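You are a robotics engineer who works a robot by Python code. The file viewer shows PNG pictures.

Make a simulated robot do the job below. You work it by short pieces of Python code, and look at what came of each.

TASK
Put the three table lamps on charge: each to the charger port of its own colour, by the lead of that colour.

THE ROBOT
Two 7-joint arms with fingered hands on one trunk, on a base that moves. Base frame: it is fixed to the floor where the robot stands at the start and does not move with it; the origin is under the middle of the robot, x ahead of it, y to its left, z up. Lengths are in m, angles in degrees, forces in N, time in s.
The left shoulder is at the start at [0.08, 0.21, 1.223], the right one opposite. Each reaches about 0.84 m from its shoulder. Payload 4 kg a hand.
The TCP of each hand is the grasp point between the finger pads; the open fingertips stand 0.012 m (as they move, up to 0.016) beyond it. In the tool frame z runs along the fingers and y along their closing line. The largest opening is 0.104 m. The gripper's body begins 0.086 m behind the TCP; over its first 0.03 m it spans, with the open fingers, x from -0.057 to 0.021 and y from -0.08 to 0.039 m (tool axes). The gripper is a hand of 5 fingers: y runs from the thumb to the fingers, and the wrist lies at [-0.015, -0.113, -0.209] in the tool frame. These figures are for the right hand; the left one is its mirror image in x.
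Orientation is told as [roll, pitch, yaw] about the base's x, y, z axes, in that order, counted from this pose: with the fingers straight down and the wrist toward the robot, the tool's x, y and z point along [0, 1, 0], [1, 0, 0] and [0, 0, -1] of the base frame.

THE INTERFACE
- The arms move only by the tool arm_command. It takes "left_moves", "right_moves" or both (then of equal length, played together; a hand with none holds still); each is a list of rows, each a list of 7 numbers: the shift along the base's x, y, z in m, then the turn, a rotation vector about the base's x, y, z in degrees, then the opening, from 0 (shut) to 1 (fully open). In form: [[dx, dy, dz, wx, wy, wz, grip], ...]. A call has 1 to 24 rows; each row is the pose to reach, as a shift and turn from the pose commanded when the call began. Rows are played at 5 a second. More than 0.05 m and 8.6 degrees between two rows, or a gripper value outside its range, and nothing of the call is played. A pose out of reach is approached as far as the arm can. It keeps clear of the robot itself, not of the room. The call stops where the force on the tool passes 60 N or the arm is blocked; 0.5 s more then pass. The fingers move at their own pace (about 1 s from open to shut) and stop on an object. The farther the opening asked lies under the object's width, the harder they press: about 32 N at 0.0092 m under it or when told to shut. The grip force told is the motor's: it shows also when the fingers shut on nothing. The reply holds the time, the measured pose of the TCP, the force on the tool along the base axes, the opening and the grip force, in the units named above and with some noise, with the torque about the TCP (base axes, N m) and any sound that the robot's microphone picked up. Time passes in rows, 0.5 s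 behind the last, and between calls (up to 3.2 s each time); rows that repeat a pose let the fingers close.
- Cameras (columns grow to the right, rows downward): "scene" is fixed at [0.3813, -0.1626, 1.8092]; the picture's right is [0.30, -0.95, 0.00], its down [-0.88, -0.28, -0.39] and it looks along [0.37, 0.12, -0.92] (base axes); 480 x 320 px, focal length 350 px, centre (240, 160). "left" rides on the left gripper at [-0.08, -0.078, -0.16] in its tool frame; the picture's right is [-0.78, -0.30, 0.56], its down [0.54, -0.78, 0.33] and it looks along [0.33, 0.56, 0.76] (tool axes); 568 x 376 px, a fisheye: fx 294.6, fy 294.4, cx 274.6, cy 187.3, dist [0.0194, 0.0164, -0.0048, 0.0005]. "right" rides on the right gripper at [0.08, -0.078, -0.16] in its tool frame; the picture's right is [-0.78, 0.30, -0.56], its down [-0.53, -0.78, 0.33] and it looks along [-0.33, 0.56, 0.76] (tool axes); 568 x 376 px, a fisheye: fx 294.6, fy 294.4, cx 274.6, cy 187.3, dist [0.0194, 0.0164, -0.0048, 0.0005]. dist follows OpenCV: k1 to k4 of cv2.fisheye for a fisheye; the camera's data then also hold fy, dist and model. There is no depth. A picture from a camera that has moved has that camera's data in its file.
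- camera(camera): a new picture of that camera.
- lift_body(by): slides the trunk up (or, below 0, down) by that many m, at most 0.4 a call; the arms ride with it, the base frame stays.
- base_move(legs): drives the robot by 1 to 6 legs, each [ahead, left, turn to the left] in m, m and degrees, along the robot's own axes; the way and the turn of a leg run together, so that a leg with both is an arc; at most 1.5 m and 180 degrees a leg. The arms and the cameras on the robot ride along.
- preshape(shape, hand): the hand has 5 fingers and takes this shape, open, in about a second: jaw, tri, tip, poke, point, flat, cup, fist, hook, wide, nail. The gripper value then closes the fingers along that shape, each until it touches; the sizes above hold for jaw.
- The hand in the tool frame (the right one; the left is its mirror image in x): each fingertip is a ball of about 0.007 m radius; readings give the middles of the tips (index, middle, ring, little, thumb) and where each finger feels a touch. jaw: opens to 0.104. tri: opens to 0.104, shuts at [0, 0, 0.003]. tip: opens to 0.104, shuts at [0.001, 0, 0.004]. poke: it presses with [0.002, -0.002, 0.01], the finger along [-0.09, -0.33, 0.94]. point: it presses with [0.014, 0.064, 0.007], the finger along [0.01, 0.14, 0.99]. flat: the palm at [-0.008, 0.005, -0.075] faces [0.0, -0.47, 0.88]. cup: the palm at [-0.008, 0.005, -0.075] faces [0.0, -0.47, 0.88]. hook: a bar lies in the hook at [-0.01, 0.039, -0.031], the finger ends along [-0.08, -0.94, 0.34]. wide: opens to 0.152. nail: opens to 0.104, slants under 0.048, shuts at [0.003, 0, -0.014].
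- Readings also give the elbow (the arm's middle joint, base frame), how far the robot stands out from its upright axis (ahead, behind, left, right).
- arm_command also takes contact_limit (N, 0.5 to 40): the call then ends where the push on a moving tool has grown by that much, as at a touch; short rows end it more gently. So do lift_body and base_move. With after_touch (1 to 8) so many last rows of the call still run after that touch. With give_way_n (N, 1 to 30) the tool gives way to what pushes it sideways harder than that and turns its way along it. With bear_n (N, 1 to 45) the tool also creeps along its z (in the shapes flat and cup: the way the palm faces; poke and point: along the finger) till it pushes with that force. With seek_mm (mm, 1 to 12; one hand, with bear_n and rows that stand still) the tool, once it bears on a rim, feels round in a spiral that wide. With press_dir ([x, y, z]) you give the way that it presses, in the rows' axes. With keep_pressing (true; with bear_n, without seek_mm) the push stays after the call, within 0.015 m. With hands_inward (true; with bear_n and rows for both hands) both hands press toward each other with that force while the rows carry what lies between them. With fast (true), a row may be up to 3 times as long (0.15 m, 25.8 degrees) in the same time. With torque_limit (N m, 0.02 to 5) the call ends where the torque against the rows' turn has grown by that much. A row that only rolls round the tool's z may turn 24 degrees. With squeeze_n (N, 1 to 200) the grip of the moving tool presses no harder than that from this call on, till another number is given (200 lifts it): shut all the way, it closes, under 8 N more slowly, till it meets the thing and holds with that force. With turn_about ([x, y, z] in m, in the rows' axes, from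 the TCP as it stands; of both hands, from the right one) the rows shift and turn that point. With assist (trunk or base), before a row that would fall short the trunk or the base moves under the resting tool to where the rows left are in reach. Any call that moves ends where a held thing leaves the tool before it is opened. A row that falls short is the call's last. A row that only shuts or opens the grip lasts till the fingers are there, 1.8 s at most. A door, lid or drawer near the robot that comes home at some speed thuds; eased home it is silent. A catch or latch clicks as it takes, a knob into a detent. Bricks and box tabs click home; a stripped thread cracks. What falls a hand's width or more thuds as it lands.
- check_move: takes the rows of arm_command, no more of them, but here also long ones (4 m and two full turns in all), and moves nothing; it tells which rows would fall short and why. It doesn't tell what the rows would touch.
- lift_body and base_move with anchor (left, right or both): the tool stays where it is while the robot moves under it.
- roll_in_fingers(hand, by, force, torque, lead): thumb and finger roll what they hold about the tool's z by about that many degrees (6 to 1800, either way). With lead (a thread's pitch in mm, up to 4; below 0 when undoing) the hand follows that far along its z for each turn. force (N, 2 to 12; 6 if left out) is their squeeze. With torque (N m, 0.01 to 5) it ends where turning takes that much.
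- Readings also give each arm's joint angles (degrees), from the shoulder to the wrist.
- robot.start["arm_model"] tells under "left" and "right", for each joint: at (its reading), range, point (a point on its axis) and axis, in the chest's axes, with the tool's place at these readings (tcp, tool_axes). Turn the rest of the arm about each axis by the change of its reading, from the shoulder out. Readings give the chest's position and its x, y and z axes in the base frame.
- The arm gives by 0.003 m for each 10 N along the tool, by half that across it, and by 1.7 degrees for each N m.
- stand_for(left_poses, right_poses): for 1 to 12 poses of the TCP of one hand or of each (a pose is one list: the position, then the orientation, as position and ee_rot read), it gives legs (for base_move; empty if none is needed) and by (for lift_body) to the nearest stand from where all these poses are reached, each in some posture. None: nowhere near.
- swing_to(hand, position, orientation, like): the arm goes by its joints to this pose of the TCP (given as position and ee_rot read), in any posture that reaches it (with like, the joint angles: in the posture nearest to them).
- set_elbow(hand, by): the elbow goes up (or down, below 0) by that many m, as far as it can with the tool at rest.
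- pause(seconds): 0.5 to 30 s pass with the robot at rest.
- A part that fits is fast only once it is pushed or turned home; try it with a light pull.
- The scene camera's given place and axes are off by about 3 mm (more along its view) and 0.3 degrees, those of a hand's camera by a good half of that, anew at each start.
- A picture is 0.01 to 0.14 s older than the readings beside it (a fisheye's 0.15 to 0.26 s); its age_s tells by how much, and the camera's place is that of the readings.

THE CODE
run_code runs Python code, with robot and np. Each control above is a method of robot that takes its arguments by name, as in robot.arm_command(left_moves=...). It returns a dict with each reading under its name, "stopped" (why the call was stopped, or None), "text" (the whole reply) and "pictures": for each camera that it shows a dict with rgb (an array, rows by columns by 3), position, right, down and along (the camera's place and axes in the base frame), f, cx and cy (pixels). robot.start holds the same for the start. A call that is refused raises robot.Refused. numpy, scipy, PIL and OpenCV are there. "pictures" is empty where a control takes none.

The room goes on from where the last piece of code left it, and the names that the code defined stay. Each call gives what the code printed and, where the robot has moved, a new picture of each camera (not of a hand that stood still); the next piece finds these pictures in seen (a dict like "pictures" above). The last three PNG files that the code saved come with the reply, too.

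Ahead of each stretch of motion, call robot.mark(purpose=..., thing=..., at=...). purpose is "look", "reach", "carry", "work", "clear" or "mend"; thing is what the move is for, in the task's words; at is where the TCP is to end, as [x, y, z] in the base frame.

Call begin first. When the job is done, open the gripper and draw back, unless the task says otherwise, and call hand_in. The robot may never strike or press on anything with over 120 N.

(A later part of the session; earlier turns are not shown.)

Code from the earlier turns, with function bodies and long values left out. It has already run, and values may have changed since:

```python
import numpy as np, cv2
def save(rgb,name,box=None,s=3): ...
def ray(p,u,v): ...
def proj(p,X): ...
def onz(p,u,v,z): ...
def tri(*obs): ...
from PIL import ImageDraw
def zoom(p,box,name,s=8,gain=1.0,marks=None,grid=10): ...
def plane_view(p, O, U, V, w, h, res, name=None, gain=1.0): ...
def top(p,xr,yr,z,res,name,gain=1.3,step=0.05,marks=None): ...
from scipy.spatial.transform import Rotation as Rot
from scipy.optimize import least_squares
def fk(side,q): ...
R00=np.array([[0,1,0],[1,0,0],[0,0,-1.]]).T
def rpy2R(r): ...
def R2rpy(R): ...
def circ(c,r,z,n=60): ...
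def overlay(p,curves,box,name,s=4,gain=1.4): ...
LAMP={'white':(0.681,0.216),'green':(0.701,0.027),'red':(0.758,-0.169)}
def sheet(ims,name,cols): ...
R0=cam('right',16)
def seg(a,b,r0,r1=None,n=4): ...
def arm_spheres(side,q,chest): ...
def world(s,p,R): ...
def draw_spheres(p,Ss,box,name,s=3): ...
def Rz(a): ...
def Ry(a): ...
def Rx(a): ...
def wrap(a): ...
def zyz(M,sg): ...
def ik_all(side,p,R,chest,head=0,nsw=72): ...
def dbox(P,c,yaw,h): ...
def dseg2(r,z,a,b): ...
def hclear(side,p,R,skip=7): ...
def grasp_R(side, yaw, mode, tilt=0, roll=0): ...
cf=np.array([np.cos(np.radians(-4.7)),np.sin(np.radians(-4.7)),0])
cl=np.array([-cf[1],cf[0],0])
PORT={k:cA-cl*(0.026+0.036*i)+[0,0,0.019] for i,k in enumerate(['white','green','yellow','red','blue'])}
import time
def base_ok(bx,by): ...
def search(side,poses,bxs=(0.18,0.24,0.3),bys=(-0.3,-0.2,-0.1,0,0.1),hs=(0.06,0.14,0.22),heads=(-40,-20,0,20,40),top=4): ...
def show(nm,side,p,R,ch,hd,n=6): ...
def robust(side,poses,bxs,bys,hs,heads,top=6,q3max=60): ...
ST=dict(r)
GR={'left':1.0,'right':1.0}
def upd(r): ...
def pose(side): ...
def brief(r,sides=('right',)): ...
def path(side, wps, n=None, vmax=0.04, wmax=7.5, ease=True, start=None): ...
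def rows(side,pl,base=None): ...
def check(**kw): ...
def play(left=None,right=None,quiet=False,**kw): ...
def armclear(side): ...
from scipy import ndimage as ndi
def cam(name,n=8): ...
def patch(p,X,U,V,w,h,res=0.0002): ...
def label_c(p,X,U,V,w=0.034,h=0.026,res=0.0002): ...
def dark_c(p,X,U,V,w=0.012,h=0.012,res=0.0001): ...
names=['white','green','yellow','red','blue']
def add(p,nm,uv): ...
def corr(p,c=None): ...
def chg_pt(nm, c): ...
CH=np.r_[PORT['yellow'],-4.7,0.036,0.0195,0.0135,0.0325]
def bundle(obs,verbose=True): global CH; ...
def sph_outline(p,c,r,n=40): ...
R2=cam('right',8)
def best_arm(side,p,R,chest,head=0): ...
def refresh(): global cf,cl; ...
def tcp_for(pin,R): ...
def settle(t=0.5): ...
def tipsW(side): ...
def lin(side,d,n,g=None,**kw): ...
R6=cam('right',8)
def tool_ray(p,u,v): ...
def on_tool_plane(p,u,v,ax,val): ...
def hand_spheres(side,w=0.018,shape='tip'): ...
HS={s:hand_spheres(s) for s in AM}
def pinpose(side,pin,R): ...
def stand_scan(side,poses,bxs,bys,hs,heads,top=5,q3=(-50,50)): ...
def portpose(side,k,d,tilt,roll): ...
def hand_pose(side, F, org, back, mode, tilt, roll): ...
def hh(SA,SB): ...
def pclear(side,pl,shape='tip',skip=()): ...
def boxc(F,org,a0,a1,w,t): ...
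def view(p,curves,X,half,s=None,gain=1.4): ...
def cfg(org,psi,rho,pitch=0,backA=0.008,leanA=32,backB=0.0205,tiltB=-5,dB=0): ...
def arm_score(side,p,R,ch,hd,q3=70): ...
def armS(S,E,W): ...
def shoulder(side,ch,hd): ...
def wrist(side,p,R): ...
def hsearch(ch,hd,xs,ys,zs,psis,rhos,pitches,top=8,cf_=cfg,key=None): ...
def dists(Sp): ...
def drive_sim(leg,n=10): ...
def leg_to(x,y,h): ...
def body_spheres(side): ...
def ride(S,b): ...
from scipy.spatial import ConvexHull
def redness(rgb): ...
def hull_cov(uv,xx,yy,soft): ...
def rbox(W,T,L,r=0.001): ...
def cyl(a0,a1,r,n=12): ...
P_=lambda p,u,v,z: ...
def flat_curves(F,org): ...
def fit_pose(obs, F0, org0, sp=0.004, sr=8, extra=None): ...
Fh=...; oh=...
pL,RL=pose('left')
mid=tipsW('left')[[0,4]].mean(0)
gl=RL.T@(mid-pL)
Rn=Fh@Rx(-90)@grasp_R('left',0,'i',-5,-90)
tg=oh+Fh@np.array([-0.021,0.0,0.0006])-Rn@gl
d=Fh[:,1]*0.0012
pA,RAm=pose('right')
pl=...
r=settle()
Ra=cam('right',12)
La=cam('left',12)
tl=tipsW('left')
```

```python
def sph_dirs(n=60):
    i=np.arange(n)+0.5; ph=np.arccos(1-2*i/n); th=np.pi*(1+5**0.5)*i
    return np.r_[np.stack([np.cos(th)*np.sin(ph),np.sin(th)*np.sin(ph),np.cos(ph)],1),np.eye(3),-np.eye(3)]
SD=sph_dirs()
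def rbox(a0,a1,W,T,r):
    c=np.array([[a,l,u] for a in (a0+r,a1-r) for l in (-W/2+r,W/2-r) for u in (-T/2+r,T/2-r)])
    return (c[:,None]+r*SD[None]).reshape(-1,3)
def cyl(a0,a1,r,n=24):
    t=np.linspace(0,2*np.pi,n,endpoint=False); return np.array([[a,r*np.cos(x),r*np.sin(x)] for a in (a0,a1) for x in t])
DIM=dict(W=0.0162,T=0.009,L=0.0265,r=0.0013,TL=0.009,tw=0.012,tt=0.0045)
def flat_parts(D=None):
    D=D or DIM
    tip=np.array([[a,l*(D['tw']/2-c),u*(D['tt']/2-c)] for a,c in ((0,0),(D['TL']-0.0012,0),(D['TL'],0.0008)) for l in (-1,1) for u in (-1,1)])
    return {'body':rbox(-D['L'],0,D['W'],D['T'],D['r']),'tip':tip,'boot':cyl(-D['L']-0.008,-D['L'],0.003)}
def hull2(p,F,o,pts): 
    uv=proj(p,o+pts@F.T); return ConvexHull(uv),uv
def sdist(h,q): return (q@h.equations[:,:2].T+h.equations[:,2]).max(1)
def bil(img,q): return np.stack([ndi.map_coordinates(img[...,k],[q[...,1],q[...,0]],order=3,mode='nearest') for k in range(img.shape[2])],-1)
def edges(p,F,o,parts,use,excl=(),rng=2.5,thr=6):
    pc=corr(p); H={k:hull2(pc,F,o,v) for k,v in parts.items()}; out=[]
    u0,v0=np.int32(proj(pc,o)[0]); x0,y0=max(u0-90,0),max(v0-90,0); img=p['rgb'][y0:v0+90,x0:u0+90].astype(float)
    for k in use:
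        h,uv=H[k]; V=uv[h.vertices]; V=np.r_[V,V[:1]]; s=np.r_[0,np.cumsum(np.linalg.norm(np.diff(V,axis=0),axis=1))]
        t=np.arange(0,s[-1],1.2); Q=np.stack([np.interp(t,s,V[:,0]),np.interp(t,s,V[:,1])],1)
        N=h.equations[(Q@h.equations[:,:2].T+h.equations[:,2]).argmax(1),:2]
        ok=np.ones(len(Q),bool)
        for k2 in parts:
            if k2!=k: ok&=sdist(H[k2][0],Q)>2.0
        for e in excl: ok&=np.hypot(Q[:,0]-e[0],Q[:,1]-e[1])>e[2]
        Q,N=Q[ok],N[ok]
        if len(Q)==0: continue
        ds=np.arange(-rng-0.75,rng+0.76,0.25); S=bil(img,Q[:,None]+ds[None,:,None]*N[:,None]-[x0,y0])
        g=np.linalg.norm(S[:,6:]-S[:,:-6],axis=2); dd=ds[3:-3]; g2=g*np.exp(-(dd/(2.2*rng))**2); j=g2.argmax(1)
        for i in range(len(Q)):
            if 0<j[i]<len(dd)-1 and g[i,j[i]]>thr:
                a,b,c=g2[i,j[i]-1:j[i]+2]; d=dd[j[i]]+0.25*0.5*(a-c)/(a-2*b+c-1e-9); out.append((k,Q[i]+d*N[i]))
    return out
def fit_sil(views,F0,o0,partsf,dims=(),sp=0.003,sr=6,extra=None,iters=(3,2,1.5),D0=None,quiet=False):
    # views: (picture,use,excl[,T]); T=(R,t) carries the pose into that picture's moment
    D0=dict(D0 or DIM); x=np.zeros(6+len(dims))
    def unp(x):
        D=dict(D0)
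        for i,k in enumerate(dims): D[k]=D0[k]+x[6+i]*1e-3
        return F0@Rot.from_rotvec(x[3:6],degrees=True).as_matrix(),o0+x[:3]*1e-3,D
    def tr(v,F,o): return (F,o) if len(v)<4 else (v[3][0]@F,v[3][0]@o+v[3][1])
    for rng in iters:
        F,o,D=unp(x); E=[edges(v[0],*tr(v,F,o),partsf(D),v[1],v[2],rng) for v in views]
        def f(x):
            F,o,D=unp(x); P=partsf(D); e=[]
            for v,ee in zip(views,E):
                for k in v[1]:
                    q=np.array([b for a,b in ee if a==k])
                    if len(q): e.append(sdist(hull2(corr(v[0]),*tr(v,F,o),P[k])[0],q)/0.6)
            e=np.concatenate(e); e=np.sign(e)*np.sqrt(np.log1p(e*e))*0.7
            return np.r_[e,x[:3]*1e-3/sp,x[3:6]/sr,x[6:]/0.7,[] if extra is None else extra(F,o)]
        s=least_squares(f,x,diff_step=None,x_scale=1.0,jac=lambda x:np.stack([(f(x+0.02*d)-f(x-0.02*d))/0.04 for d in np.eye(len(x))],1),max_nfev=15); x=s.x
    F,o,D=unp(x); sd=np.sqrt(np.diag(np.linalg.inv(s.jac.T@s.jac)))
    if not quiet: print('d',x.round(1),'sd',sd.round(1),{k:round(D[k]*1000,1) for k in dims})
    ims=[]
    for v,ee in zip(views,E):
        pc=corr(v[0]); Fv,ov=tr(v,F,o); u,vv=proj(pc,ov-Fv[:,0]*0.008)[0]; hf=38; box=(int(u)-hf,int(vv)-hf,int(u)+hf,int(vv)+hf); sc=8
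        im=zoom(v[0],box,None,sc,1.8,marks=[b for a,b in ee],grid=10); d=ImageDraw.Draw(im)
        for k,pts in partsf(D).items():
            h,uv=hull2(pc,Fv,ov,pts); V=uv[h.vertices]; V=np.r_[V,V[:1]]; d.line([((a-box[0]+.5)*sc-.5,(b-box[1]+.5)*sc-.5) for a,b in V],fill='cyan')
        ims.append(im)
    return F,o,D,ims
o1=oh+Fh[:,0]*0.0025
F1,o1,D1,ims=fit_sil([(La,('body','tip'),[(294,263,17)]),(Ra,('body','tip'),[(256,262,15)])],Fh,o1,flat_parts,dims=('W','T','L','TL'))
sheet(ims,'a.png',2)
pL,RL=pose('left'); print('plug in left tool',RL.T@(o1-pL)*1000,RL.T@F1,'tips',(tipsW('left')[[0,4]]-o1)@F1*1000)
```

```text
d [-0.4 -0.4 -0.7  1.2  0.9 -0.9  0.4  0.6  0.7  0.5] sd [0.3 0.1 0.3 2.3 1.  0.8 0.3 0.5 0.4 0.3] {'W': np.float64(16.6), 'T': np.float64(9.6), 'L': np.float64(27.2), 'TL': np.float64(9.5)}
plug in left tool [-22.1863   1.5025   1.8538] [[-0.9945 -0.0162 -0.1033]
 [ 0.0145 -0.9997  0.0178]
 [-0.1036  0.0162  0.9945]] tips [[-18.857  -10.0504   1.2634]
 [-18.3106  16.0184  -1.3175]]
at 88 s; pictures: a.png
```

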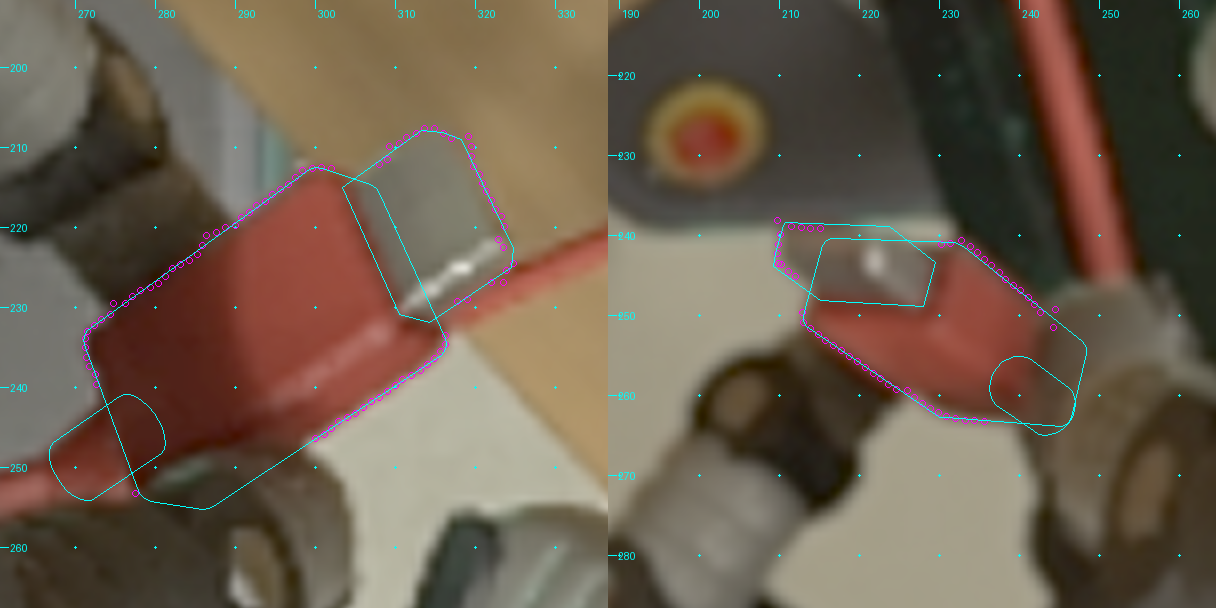

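```python
DIM.update(W=0.0164,T=0.0093,L=0.027,TL=0.0093)
HOLD=(RL.T@F1,RL.T@(o1-pL))   # plug frame (a,w,t) and origin in the tool
def tool_for(o,F,hold=None):
    Ft,ot=hold or HOLD; R=F@Ft.T; return np.array(o)-R@ot,R
def Fport(yaw=None): return Rz(CH[3] if yaw is None else yaw)@np.diag([1,-1,-1.])
for d in (0.04,0.02,0.01,0.0):
    p,R=tool_for(PORT['red']-cf*d,Fport()); D=dists(world(HS['left'],p,R)); print(d,R2rpy(R).round(1),{k:int(v.min()*1000) for k,v in D.items() if v.min()<0.05})
for b in ((0.251,-0.118,-1.5),(0.23,-0.18,-12),(0.21,-0.22,-20),(0.2,-0.25,-35)):
    r_=best_arm('left',*tool_for(PORT['red']-cf*0.01,Fport()),np.array([b[0],b[1],1.422]),b[2]); Q,E,c,lim=r_; m=(Q[:,5]<0)&(Q[:,1]>0); i=np.argsort(Q[m][:,2])
    print(b,[(int(q[2]),int(cc*1000)) for q,cc in zip(Q[m][i][::4],c[m][i][::4])],Q[m][np.abs(Q[m][:,2]+60).argmin()].round())
```

```text
0.04 [ 5.9  1.  84.1] {'green': 10, 'green_base': 21, 'red': 12, 'charger': 40, 'table': 16}
0.02 [ 5.9  1.  84.1] {'green': 24, 'green_base': 34, 'red': 9, 'charger': 21, 'table': 16}
0.01 [ 5.9  1.  84.1] {'green': 32, 'green_base': 40, 'red': 10, 'charger': 12, 'table': 16}
0.0 [ 5.9  1.  84.1] {'green': 39, 'green_base': 47, 'red': 12, 'charger': 2, 'table': 16}
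(0.251, -0.118, -1.5) [(-142, 13), (-123, 13), (-104, 13), (-84, 13), (-64, 13), (-43, 13), (-22, 13), (0, 13), (20, 13), (42, 13), (63, 13), (83, 13), (103, 13), (122, 13)] [-15.  50. -59.  10.  21. -77. 122.]
(0.23, -0.18, -12) [(-146, 13), (-129, 13), (-112, 13), (-93, 13), (-74, 13), (-51, 13), (-26, 13), (0, 13), (28, 13), (53, 13), (75, 13), (94, 13), (112, 13), (130, 13)] [ 18.  39. -58.  33.   5. -83. 117.]
(0.21, -0.22, -20) [(-145, 13), (-129, 13), (-112, 13), (-95, 13), (-75, 13), (-53, 13), (-26, 13), (3, 13), (32, 13), (58, 13), (80, 13), (99, 13), (116, 13), (132, 13)] [ 37.  37. -59.  39.   1. -81. 112.]
(0.2, -0.25, -35) [(-144, 13), (-129, 13), (-114, 13), (-97, 13), (-79, 13), (-56, 13), (-25, 13), (11, 13), (45, 12), (70, 10), (90, 8), (107, 9), (123, 11)] [ 70.  31. -63.  48.  -6. -79. 104.]
at 88 s; pictures: none, as the robot has not moved
```

```python
def joints_world(side):
    ch=np.array(ST['chest position']); H=np.array(ST['chest axes']).T
    p,R,pts,axs=fk(side,ST[side+'_joint angles']); pm,Rm=pose(side)
    W=wrist(side,pm,Rm); off=W-(H@pts[5]+ch)
    return pts@H.T+ch+off,axs@H.T
def ring(c,ax,r,n=40):
    a=np.cross(ax,[0.3,0.5,0.8]);a/=np.linalg.norm(a);b=np.cross(ax,a);t=np.linspace(0,2*np.pi,n); return c+r*(np.outer(np.cos(t),a)+np.outer(np.sin(t),b))
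Sa=cam('scene',8); cv=[]
for s in ('left','right'):
    pts,axs=joints_world(s)
    cv+=[ring(pts[5]+axs[5]*k,axs[5],0.033) for k in (-0.033,0.033)]+[ring(pts[5]+axs[6]*k*(-1 if s=='left' else 1),axs[6],0.033) for k in (0.07,)]+[ring(pts[5]+axs[4]*k*(1 if s=='left' else -1),axs[4],0.031) for k in (0.06,)]
a=overlay(corr(Sa),cv,(200,180,400,320),None,6,1.5)
c=LAMP['red']; cv=[circ(c,0.05,0.999),circ(c,0.028,1.06),circ(c,0.012,1.085)]
a.save('a.png')
sheet([overlay(corr(Sa),cv,(260,125,320,185),None,9),overlay(corr(R2),cv,(380,0,560,140),None,4),overlay(corr(R0),cv,(150,0,250,90),None,6),overlay(corr(R6),cv,(440,20,568,200),None,3)],'b.png',2)
```

```text
at 88 s; pictures: a.png, b.png
```

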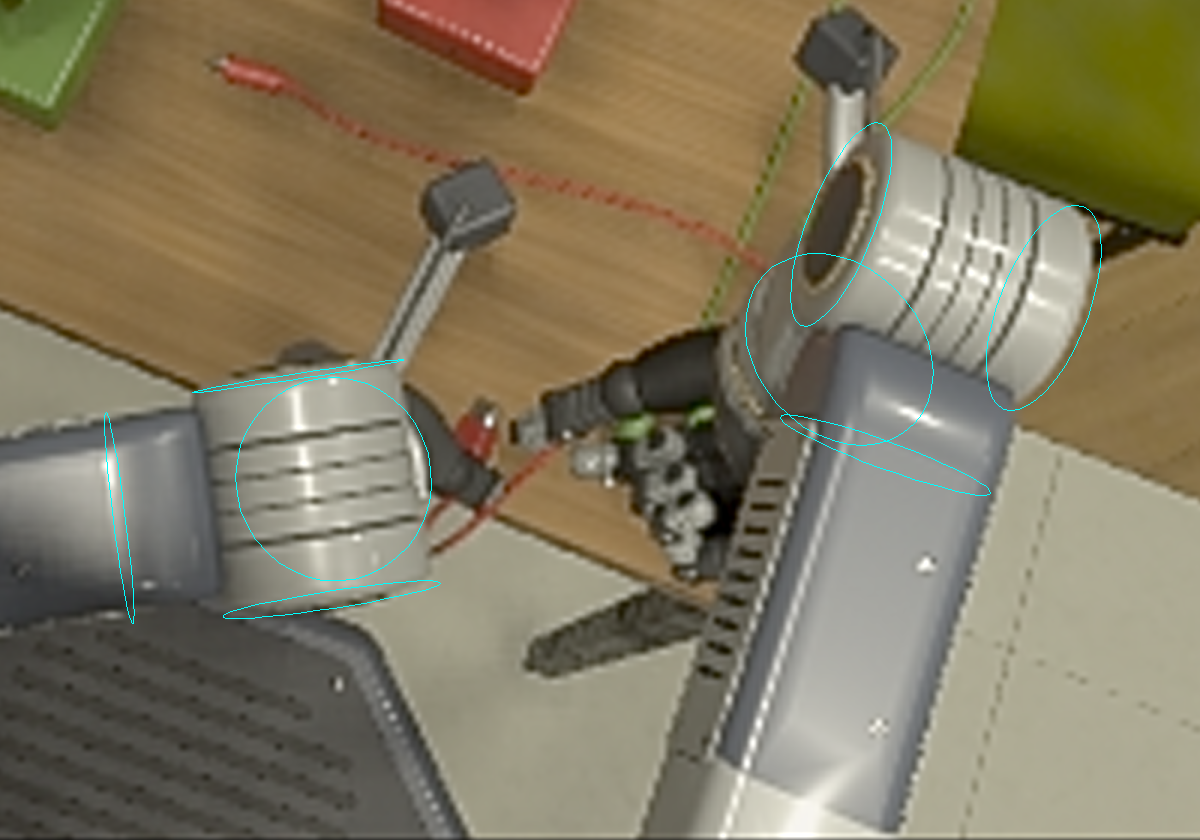

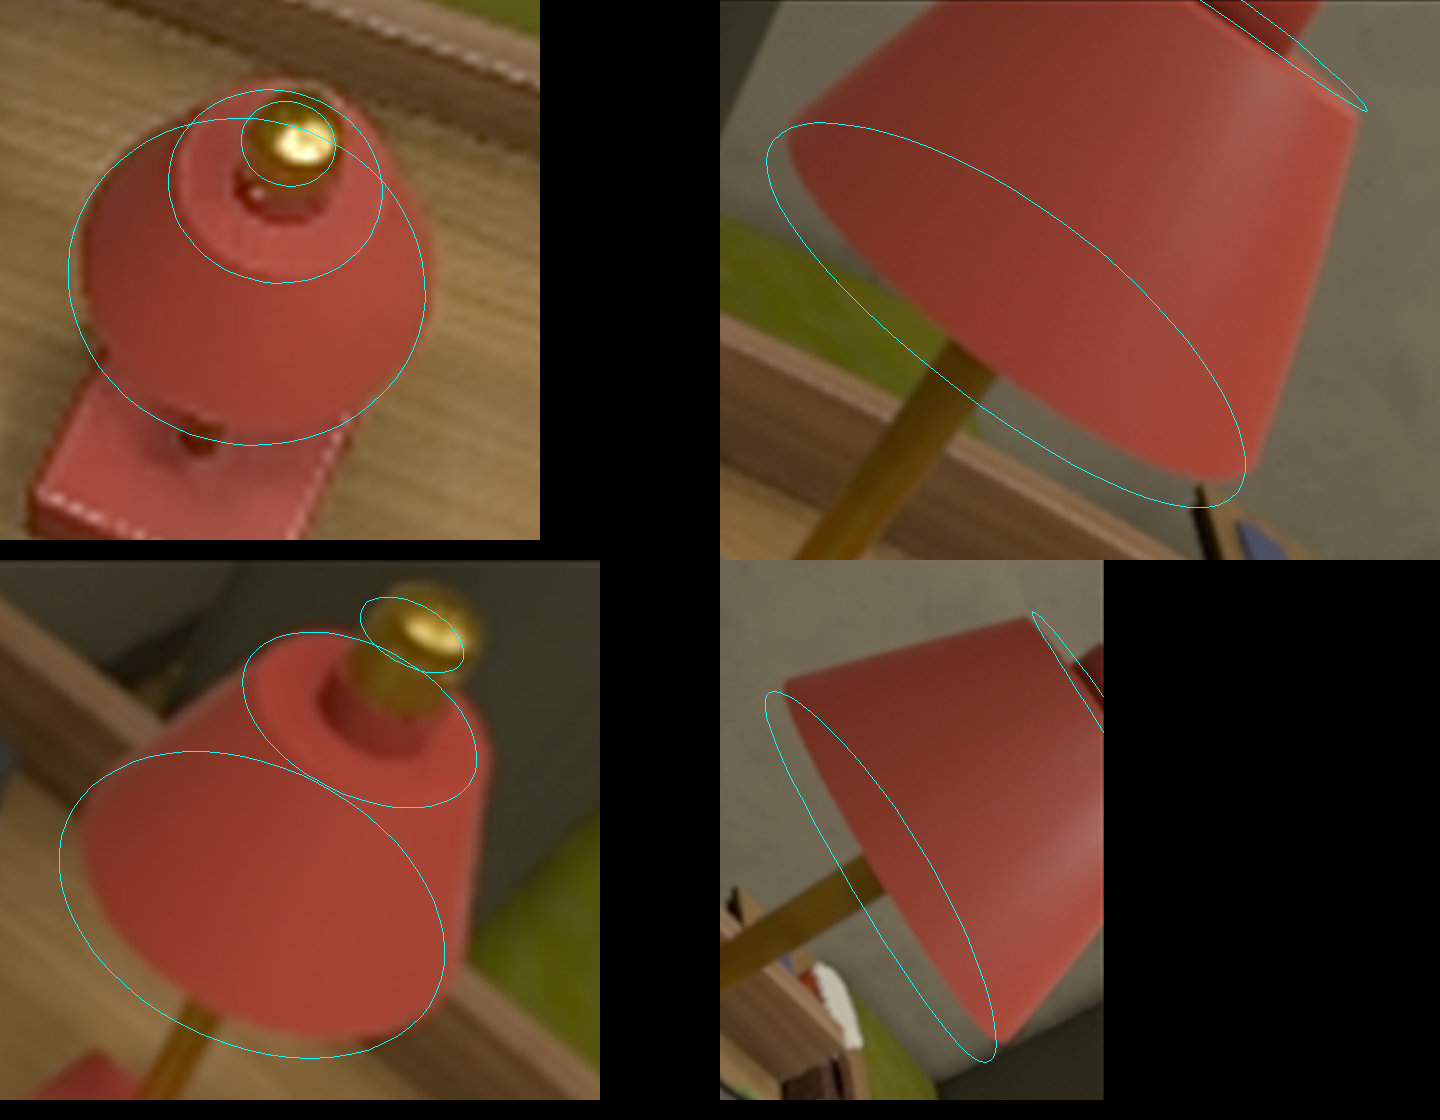

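```python
LAMP['red']=(0.756,-0.1705)
leg=leg_to(0.225,-0.195,-15); SR=body_spheres('right')
print([ (int(1000*min(v.min() for v in dists(ride(SR,b)).values())),int(1000*hh(ride(SR,b),world(HS['left'],*pose('left')))[0])) for b in drive_sim(leg,5)])
robot.mark(purpose='carry',thing='red lead, charger plug',at=list(tool_for(PORT['red'],Fport())[0]))
r=upd(robot.base_move(legs=[leg],anchor='left')); brief(r,('left','right')); print(r['robot x, y, heading'],r['chest position'])
```

```text
[(108, 16), (108, 33), (108, 57), (108, 84), (109, 112), (114, 140)]
stopped: None t 90.6
  left [0.5113, -0.2193, 0.9209] [-14.3, 37.8, 68.5] F [-0.2, 0.9, 0.2] T [0.02, 0.01, -0.03] w 0.0107 gf 13.0 
   q [10.3, -25.2, -31.8, 105.9, -16.2, -73.2, 114.0] E [0.2117, 0.008, 1.1578]
  right [0.4628, -0.3965, 0.9521] [-17.1, 46.5, -104.6] F [-0.9, -0.3, 0.3] T [0.01, 0.01, -0.01] w 0.0218 gf 0.0 
   q [51.6, -6.7, -49.7, 99.9, 2.5, -109.5, 76.5] E [0.2081, -0.3815, 1.1251]
  # left_touch: [[-0.0042, 0.0077, 0.0042], -, -, -, [-0.0032, -0.0082, 0.0034]]
[0.2189, -0.1952, -15.4] [0.2226, -0.1964, 1.4216]
at 91 s; pictures: scene, right, left
```

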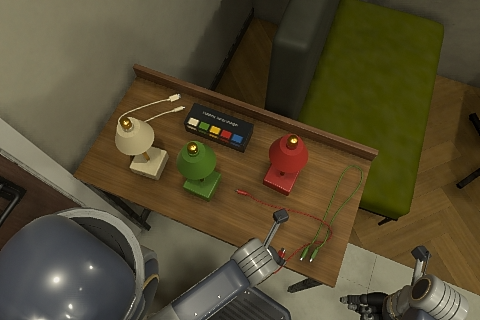

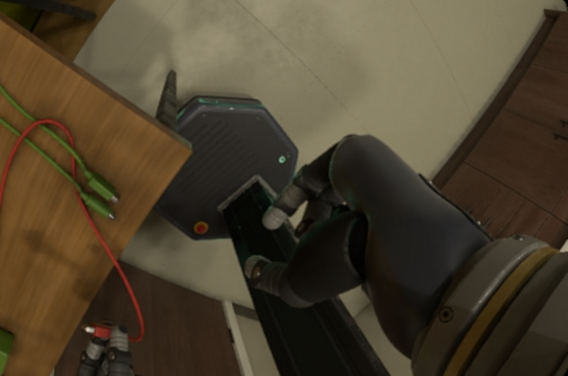

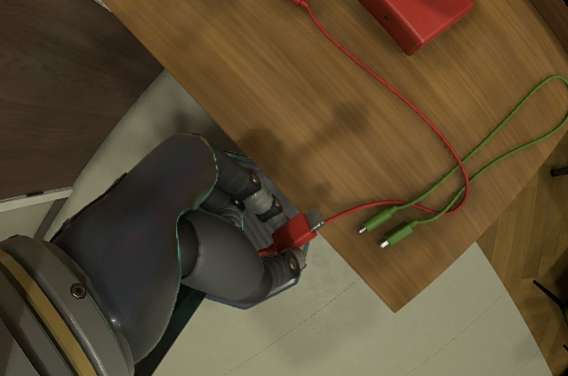

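```python
r=settle(); Ra=cam('right',16); La=cam('left',16)
pL,RL=pose('left'); F0=RL@HOLD[0]; o0=pL+RL@HOLD[1]
u,v=proj(corr(Ra),tipsW('left')[4])[0]
F1,o1,D1,ims=fit_sil([(La,('body','tip'),[(294,263,17)]),(Ra,('body','tip'),[(u,v,9)])],F0,o0,flat_parts,iters=(3,2,1.5))
tl=tipsW('left'); ims.append(view(Ra,[sph_outline(Ra,tl[i],0.007) for i in (0,4)],o1-F1[:,0]*0.012,25,gain=1.8))
sheet(ims,'a.png',3); print('plug in left tool',RL.T@(o1-pL)*1000,RL.T@F1)
from scipy.interpolate import BSpline
def elbow_guess(side,W,ch,hd,out=25):
    S=shoulder(side,ch,hd); d=np.linalg.norm(W-S,axis=1,keepdims=True); n=(W-S)/d
    rad=np.sqrt(np.maximum(0.3005**2-(d/2)**2,0)); dn=np.array([0,0,-1.])-n*(-n[:,2:3]); dn/=np.linalg.norm(dn,axis=1,keepdims=True)
    sd=np.cross(n,dn)*(1 if side=='left' else -1); a=np.radians(out)
    return (S+W)/2+rad*(np.cos(a)*dn+np.sin(a)*sd),d[:,0]
def plan(side,start,goal,via,margin=0.028,N=26,HSx=None,zw=0.0,outs=(0,35),zmin=None,it=60):
    # start, goal, via: (p,R); cubic B-spline through control points
    HSx=HS[side] if HSx is None else HSx
    def six(p,R,ref=None):
        e=R2rpy(R)
        if ref is not None: e[2]=ref[5]+wrap(e[2]-ref[5])
        return np.r_[p,e]
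    C=[six(*start)]
    for w in list(via)+[goal]: C.append(six(*w,C[-1]))
    C=np.array(C); n=len(C); k=min(3,n-1); kn=np.r_[[0]*k,np.linspace(0,1,n-k+1),[1]*k]; sc=np.array([1,1,1,400,400,400.])
    ch=np.array(ST['chest position']);hd=ST['robot x, y, heading'][2]
    def curve(x,N=N):
        c=C.copy(); c[1:-1]+=x.reshape(-1,6)*sc; return BSpline(kn,c,k)(np.linspace(0,1,N))
    def clr(Y):
        R=Rot.from_euler('xyz',Y[:,3:],degrees=True).as_matrix()@R00
        P=np.einsum('nij,kj->nki',R,HSx[:,:3])+Y[:,None,:3]; Sp=[np.concatenate([P,np.broadcast_to(HSx[None,:,3:],P.shape[:2]+(1,))],2)]
        W=Y[:,:3]+R@np.array([0.015 if side=='left' else -0.015,-0.1135,-0.2093])
        for o in outs:
            E,d=elbow_guess(side,W,ch,hd,o); t=np.linspace(0.1,0.85,7)[None,:,None]; A=W[:,None]+(E-W)[:,None]*t
            Sp.append(np.concatenate([A,np.broadcast_to(np.linspace(0.038,0.042,7)[None,:,None],A.shape[:2]+(1,))],2))
        D=dists(np.concatenate(Sp,1)); return np.stack([v.min(1) for v in D.values()],1),list(D),d
    c0,_,_=clr(curve(np.zeros((n-2)*6))); u=np.linspace(0,1,N)[:,None]
    need=np.minimum(margin,np.minimum(c0[0]+u*0.15,c0[-1]+(1-u)*0.15))
    def f(x):
        Y=curve(x); c,_,d=clr(Y); dY=np.diff(Y/sc,axis=0)
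        return np.r_[np.maximum(need-c,0).ravel()*12,dY.ravel()*1.0,np.diff(dY,axis=0).ravel()*2,np.maximum(d-0.585,0)*10,zw*(Y[:,2]-0.85),[] if zmin is None else np.maximum(np.minimum(zmin,np.minimum(C[0,2]+u[:,0]*0.5,C[-1,2]+(1-u[:,0])*0.5))-Y[:,2],0)*5]
    s=least_squares(f,np.zeros((n-2)*6),max_nfev=it,diff_step=None,x_scale=0.01); Y=curve(s.x,200)
    return Y
def sample(Y,g,vmax=0.03,wmax=6.5):
    R=Rot.from_euler('xyz',Y[:,3:],degrees=True)
    ds=np.maximum(np.linalg.norm(np.diff(Y[:,:3],axis=0),axis=1)/vmax,np.degrees((R[1:]*R[:-1].inv()).magnitude())/wmax); s=np.r_[0,np.cumsum(ds+1e-9)]
    N=int(np.ceil(s[-1]*1.12)); u=np.linspace(0,1,N+1)[1:]; u=u-0.3*np.sin(2*np.pi*u)/(2*np.pi)
    Z=np.stack([np.interp(u*s[-1],s,Y[:,i]) for i in range(6)],1); g=np.interp(u,np.linspace(0,1,len(np.atleast_1d(g))) if np.ndim(g) else [0],np.atleast_1d(g))
    return [(z[:3],rpy2R(z[3:]),float(gg)) for z,gg in zip(Z,g)]
goal=tool_for(PORT['red']-cf*0.030+[0,0,0.004],Fport())
via=[tool_for([0.57,-0.16,0.95],Rz(-25)@Rx(-20)@np.diag([1,-1,-1.])),tool_for([0.66,-0.08,0.98],Fport(-30)),tool_for([0.76,-0.01,0.97],Fport(-15)),tool_for([0.785,0.025,0.90],Fport())]
t=time.time(); Y=plan('left',pose('left'),goal,via,zw=0.02,zmin=0.87); pl=sample(Y,0.0); print(time.time()-t)
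for p,R,g in pl: print(p.round(3),R2rpy(R).round())
pclear('left',pl); check(left=pl[:24])
```

```text
d [ 0.2 -0.4  0.5 -5.9 -1.3  0.6] sd [0.1 0.1 0.2 1.4 0.7 0.6] {}
plug in left tool [-22.6065   0.9397   1.6971] [[-0.9967  0.0038 -0.0805]
 [ 0.0031 -0.9964 -0.085 ]
 [-0.0805 -0.0849  0.9931]]
4.991352319717407
[ 0.525 -0.209  0.926] [-12.  37.  68.]
[ 0.54  -0.198  0.932] [-9. 35. 68.]
[ 0.557 -0.186  0.939] [-6. 34. 68.]
[ 0.574 -0.172  0.947] [-3. 33. 68.]
[ 0.594 -0.157  0.956] [ 0. 31. 67.]
[ 0.617 -0.141  0.965] [ 4. 29. 67.]
[ 0.641 -0.123  0.973] [ 8. 27. 67.]
[ 0.668 -0.104  0.979] [13. 25. 67.]
[ 0.696 -0.084  0.981] [17. 23. 67.]
[ 0.722 -0.063  0.976] [22. 20. 68.]
[ 0.744 -0.043  0.962] [25. 16. 71.]
[ 0.758 -0.025  0.941] [28. 13. 75.]
[ 0.764 -0.009  0.917] [26. 10. 79.]
[0.764 0.003 0.896] [23.  7. 82.]
[0.763 0.012 0.88 ] [18.  5. 83.]
[0.76  0.018 0.869] [14.  3. 84.]
[0.758 0.023 0.86 ] [10.  2. 84.]
[0.755 0.028 0.852] [ 6.  1. 84.]
left 18 87:table 94:table 101:table 84:red 64:red 46:red 33:red 30:red 30:green 27:green 30:green 30:green 33:green 29:green 25:green 19:red 15:red 13:red
every row is in reach
left fingertips at the last pose, as now bent (base frame): [[0.759, 0.04, 0.847], [0.752, 0.027, 0.911], [0.736, 0.028, 0.92], [0.725, 0.028, 0.926], [0.756, 0.014, 0.848]]
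at 91 s; pictures: scene, a.png
```

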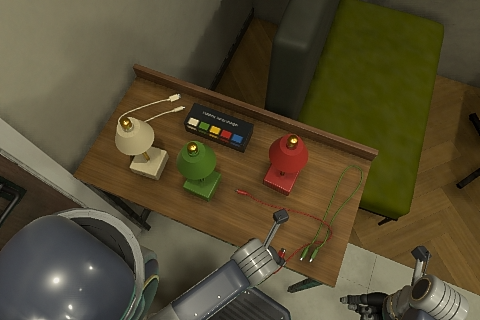

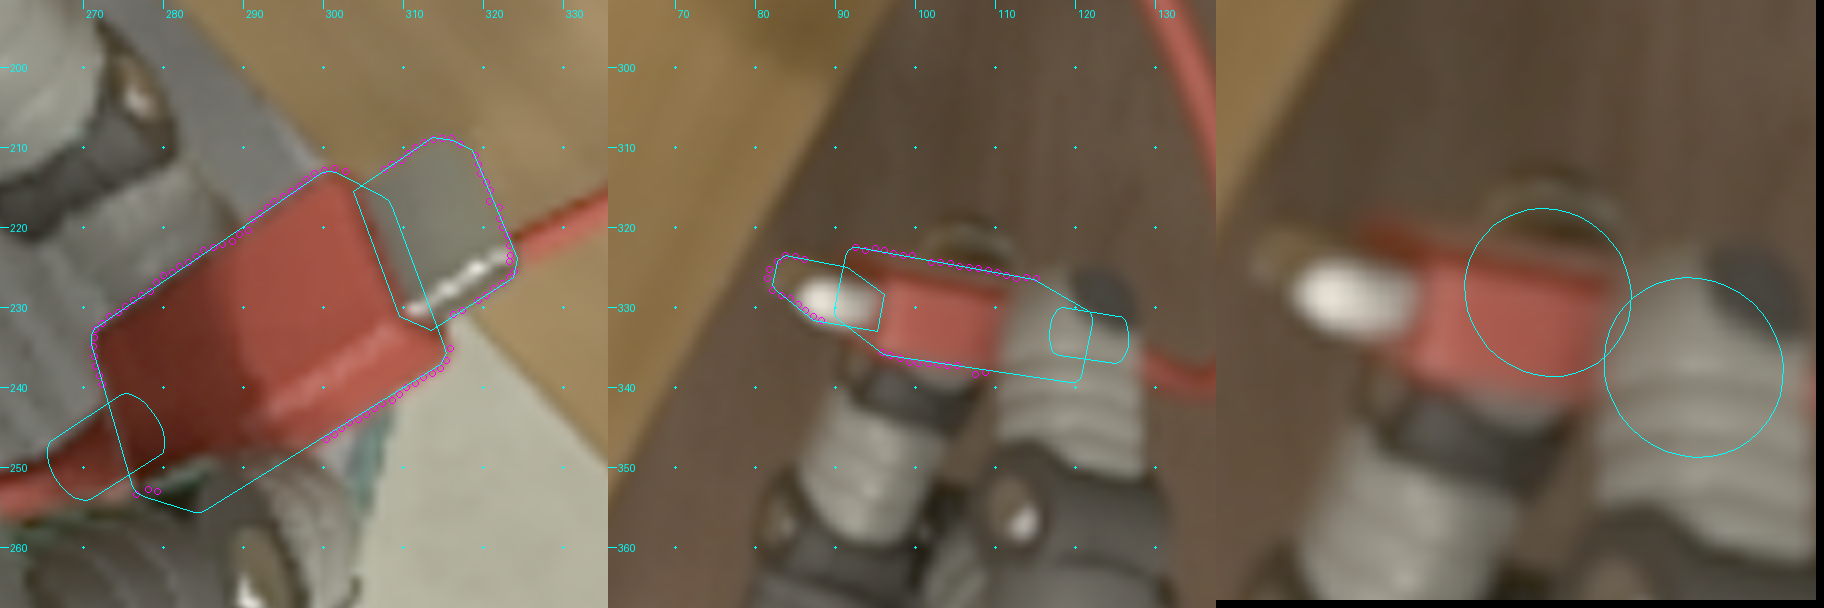

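```python
HOLD=(RL.T@F1,RL.T@(o1-pL)); La_hold=La
def Fport(yaw=None,roll=0): return Rz(CH[3] if yaw is None else yaw)@Rx(roll)@np.diag([1,-1,-1.])
for roll in (0,-3,-5):
  for d in (0.03,0.01,0):
    p,R=tool_for(PORT['red']-cf*d,Fport(roll=roll)); D=dists(world(HS['left'],p,R)); print(roll,d,R2rpy(R).round(1),{k:int(v.min()*1000) for k,v in D.items() if v.min()<0.04})
goal=tool_for(PORT['red']-cf*0.030+[0,0,0.002],Fport(roll=-4))
Y=plan('left',pose('left'),goal,via,zw=0.02,zmin=0.87); pl=sample(Y,0.0,0.025,5); pclear('left',pl)
r=play(left=pl[:-4],contact_limit=None) if False else play(left=pl[:-4])
armclear('left')
```

```text
0 0.03 [ 4.6 -4.9 84.7] {'green': 24, 'green_base': 25, 'red': -10, 'charger': 33, 'table': 14}
0 0.01 [ 4.6 -4.9 84.7] {'green': 35, 'green_base': 38, 'red': -12, 'charger': 14, 'table': 14}
0 0 [ 4.6 -4.9 84.7] {'red': -11, 'charger': 4, 'table': 14}
-3 0.03 [ 4.6 -1.9 84.7] {'green': 20, 'green_base': 25, 'red': 1, 'charger': 33, 'table': 15}
-3 0.01 [ 4.6 -1.9 84.7] {'green': 33, 'green_base': 38, 'red': 0, 'charger': 13, 'table': 15}
-3 0 [ 4.6 -1.9 84.7] {'red': 0, 'charger': 4, 'table': 15}
-5 0.03 [ 4.6  0.1 84.7] {'green': 17, 'green_base': 25, 'red': 9, 'charger': 32, 'table': 15}
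-5 0.01 [ 4.6  0.1 84.7] {'green': 31, 'green_base': 38, 'red': 8, 'charger': 13, 'table': 15}
-5 0 [ 4.6  0.1 84.7] {'green': 38, 'red': 9, 'charger': 3, 'table': 15}
left 22 86:table 91:table 97:table 99:red 83:red 67:red 52:red 40:red 35:red 34:green 30:green 27:green 30:green 32:green 32:green 35:green 30:green 23:red 14:red 8:red 6:red 6:red
stopped: None t 95.1
  left [0.765, 0.011, 0.8826] [17.3, 2.5, 85.3] F [-0.1, 0.6, 0.4] T [-0.03, 0.0, 0.01] w 0.0107 gf 12.9 
   q [14.1, 38.2, -24.7, 34.1, -14.8, -93.4, 99.8] E [0.5272, -0.0107, 1.1739]
  # left_touch: [[-0.0034, 0.0073, 0.0042], -, -, -, [-0.003, -0.0094, 0.0036]]
  # left joints allow a turn about the tool's z of: [160.0, -20.0]
left arm {'green': 67, 'red': 8}
left hand {'green': 24, 'red': 22, 'charger': 29}
at 95 s; pictures: scene, left
```

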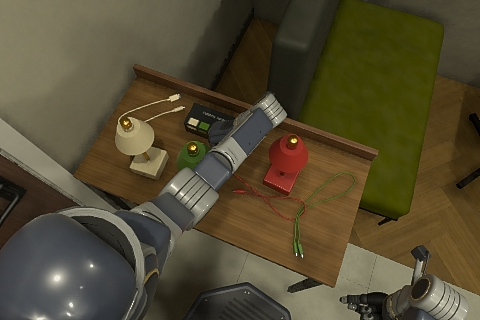

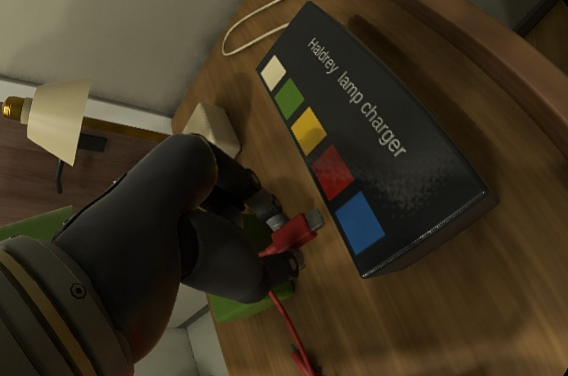

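```python
def wrist_pts(side,q,ch,hd,p,R):
    _,_,pts,axs=fk(side,q); axs=axs@Rz(hd).T; W=wrist(side,p,R); sg=1 if side=='left' else -1
    o=[ring(W+axs[5]*k,axs[5],r_,24) for k,r_ in ((-0.034,0.029),(-0.029,0.034),(0,0.034),(0.029,0.034),(0.034,0.029))]
    o+=[ring(W+axs[4]*sg*k,axs[4],0.038,16) for k in (0.04,0.07,0.1,0.14,0.18)]
    o+=[ring(W-axs[6]*sg*k,axs[6],0.036,16) for k in (0.04,0.06,0.08)]
    P=np.concatenate(o); return np.c_[P,np.zeros(len(P))]
def gap_scan(side,p,R,lo=-80,hi=60,keys=('red','green','white')):
    ch=np.array(ST['chest position']);hd=ST['robot x, y, heading'][2]; Q,E,_=ik_all(side,p,R,ch,hd,36); m=(Q[:,5]<0)&(Q[:,1]>0)&(Q[:,2]>lo)&(Q[:,2]<hi); Q=Q[m];E=E[m]; i=np.argsort(Q[:,2])
    print([(int(q[2]),round(e[2],2),int(1000*min(dists(wrist_pts(side,q,ch,hd,p,R))[k].min() for k in keys))) for q,e in zip(Q[i],E[i])])
for roll in (-2,-4):
    for d in (0.03,0.01): gap_scan('left',*tool_for(PORT['red']-cf*d,Fport(roll=roll)))
ch=np.array(ST['chest position']);hd=ST['robot x, y, heading'][2]
wp=wrist_pts('left',ST['left_joint angles'],ch,hd,*pose('left')); print(dists(wp)['red'].min())
Sa=cam('scene',6); c=LAMP['red']
overlay(corr(Sa),[wp[i*24:(i+1)*24,:3] for i in range(5)]+[circ(c,0.049,1.003),circ(c,0.028,1.06)],(220,80,330,190),'a.png',8)
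```

```text
[(-74, np.float64(1.18), -2), (-63, np.float64(1.17), -2), (-50, np.float64(1.16), -2), (-36, np.float64(1.15), -2), (-21, np.float64(1.15), -2), (-4, np.float64(1.14), -2), (11, np.float64(1.15), -1), (27, np.float64(1.15), -1), (42, np.float64(1.15), -1), (55, np.float64(1.16), -1)]
[(-79, np.float64(1.2), -4), (-69, np.float64(1.19), -4), (-58, np.float64(1.18), -3), (-46, np.float64(1.17), -3), (-33, np.float64(1.16), -3), (-19, np.float64(1.16), -2), (-4, np.float64(1.16), -2), (9, np.float64(1.16), -2), (24, np.float64(1.16), -1), (37, np.float64(1.16), -1), (50, np.float64(1.17), -1)]
[(-75, np.float64(1.18), 5), (-64, np.float64(1.17), 5), (-52, np.float64(1.16), 5), (-38, np.float64(1.15), 5), (-23, np.float64(1.15), 5), (-6, np.float64(1.14), 6), (10, np.float64(1.14), 6), (27, np.float64(1.15), 6), (42, np.float64(1.15), 7), (55, np.float64(1.16), 7)]
[(-71, np.float64(1.19), 4), (-59, np.float64(1.18), 4), (-47, np.float64(1.17), 5), (-34, np.float64(1.16), 5), (-20, np.float64(1.16), 5), (-6, np.float64(1.15), 6), (8, np.float64(1.15), 6), (23, np.float64(1.16), 6), (37, np.float64(1.16), 7), (50, np.float64(1.17), 7)]
0.0346508082525751
at 95 s; pictures: a.png
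```

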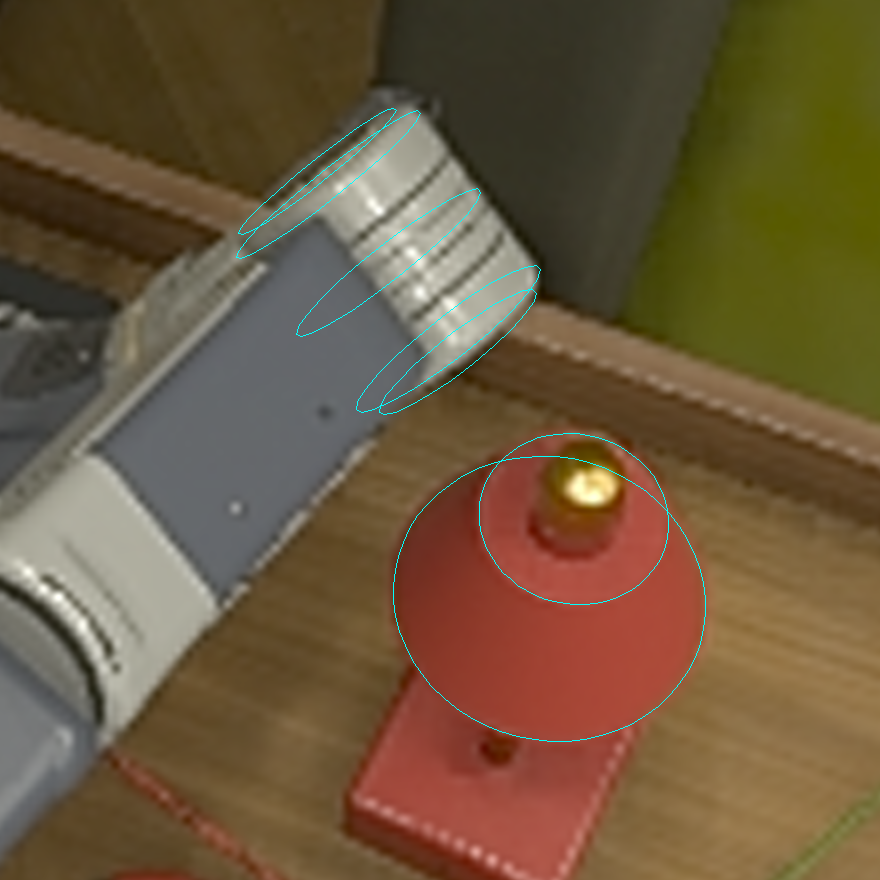

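```python
r=settle(); Lp1=cam('left',12)
goal=tool_for(PORT['red']-cf*0.030+[0,0,0.001],Fport(roll=-4.5))
pl2=[(p,R,g) for p,R,g in pl[-4:-1]]+[(goal[0],goal[1],0.0)]
r=play(left=pl2,contact_limit=4); r=settle(); Lp2=cam('left',16); Sa=cam('scene',4)
def label_curves():
    o=[]
    for k in names:
        X=chg_pt('T'+k,CH); o.append(np.array([X+cf*a*0.01+cl*b*0.015 for a,b in ((-1,-1),(1,-1),(1,1),(-1,1),(-1,-1))]))
    return o
pL,RL=pose('left')
overlay(corr(Lp2),label_curves()+flat_curves(RL@HOLD[0],pL+RL@HOLD[1]),(200,0,520,320),'a.png',3)
```

```text
stopped: None t 98.0
  left [0.7554, 0.0281, 0.8486] [4.4, -0.3, 84.8] F [0.0, -0.1, 0.2] T [0.01, 0.0, -0.01] w 0.0107 gf 12.9 
   q [19.4, 26.2, -27.5, 45.4, -23.2, -83.8, 108.9] E [0.4706, 0.0009, 1.1447]
  # left_touch: [[-0.0038, 0.0082, 0.0045], -, -, -, [-0.0035, -0.0091, 0.0018]]
  # left joints allow a turn about the tool's z of: [180.0, -40.0]
at 98 s; pictures: scene, left, a.png
```

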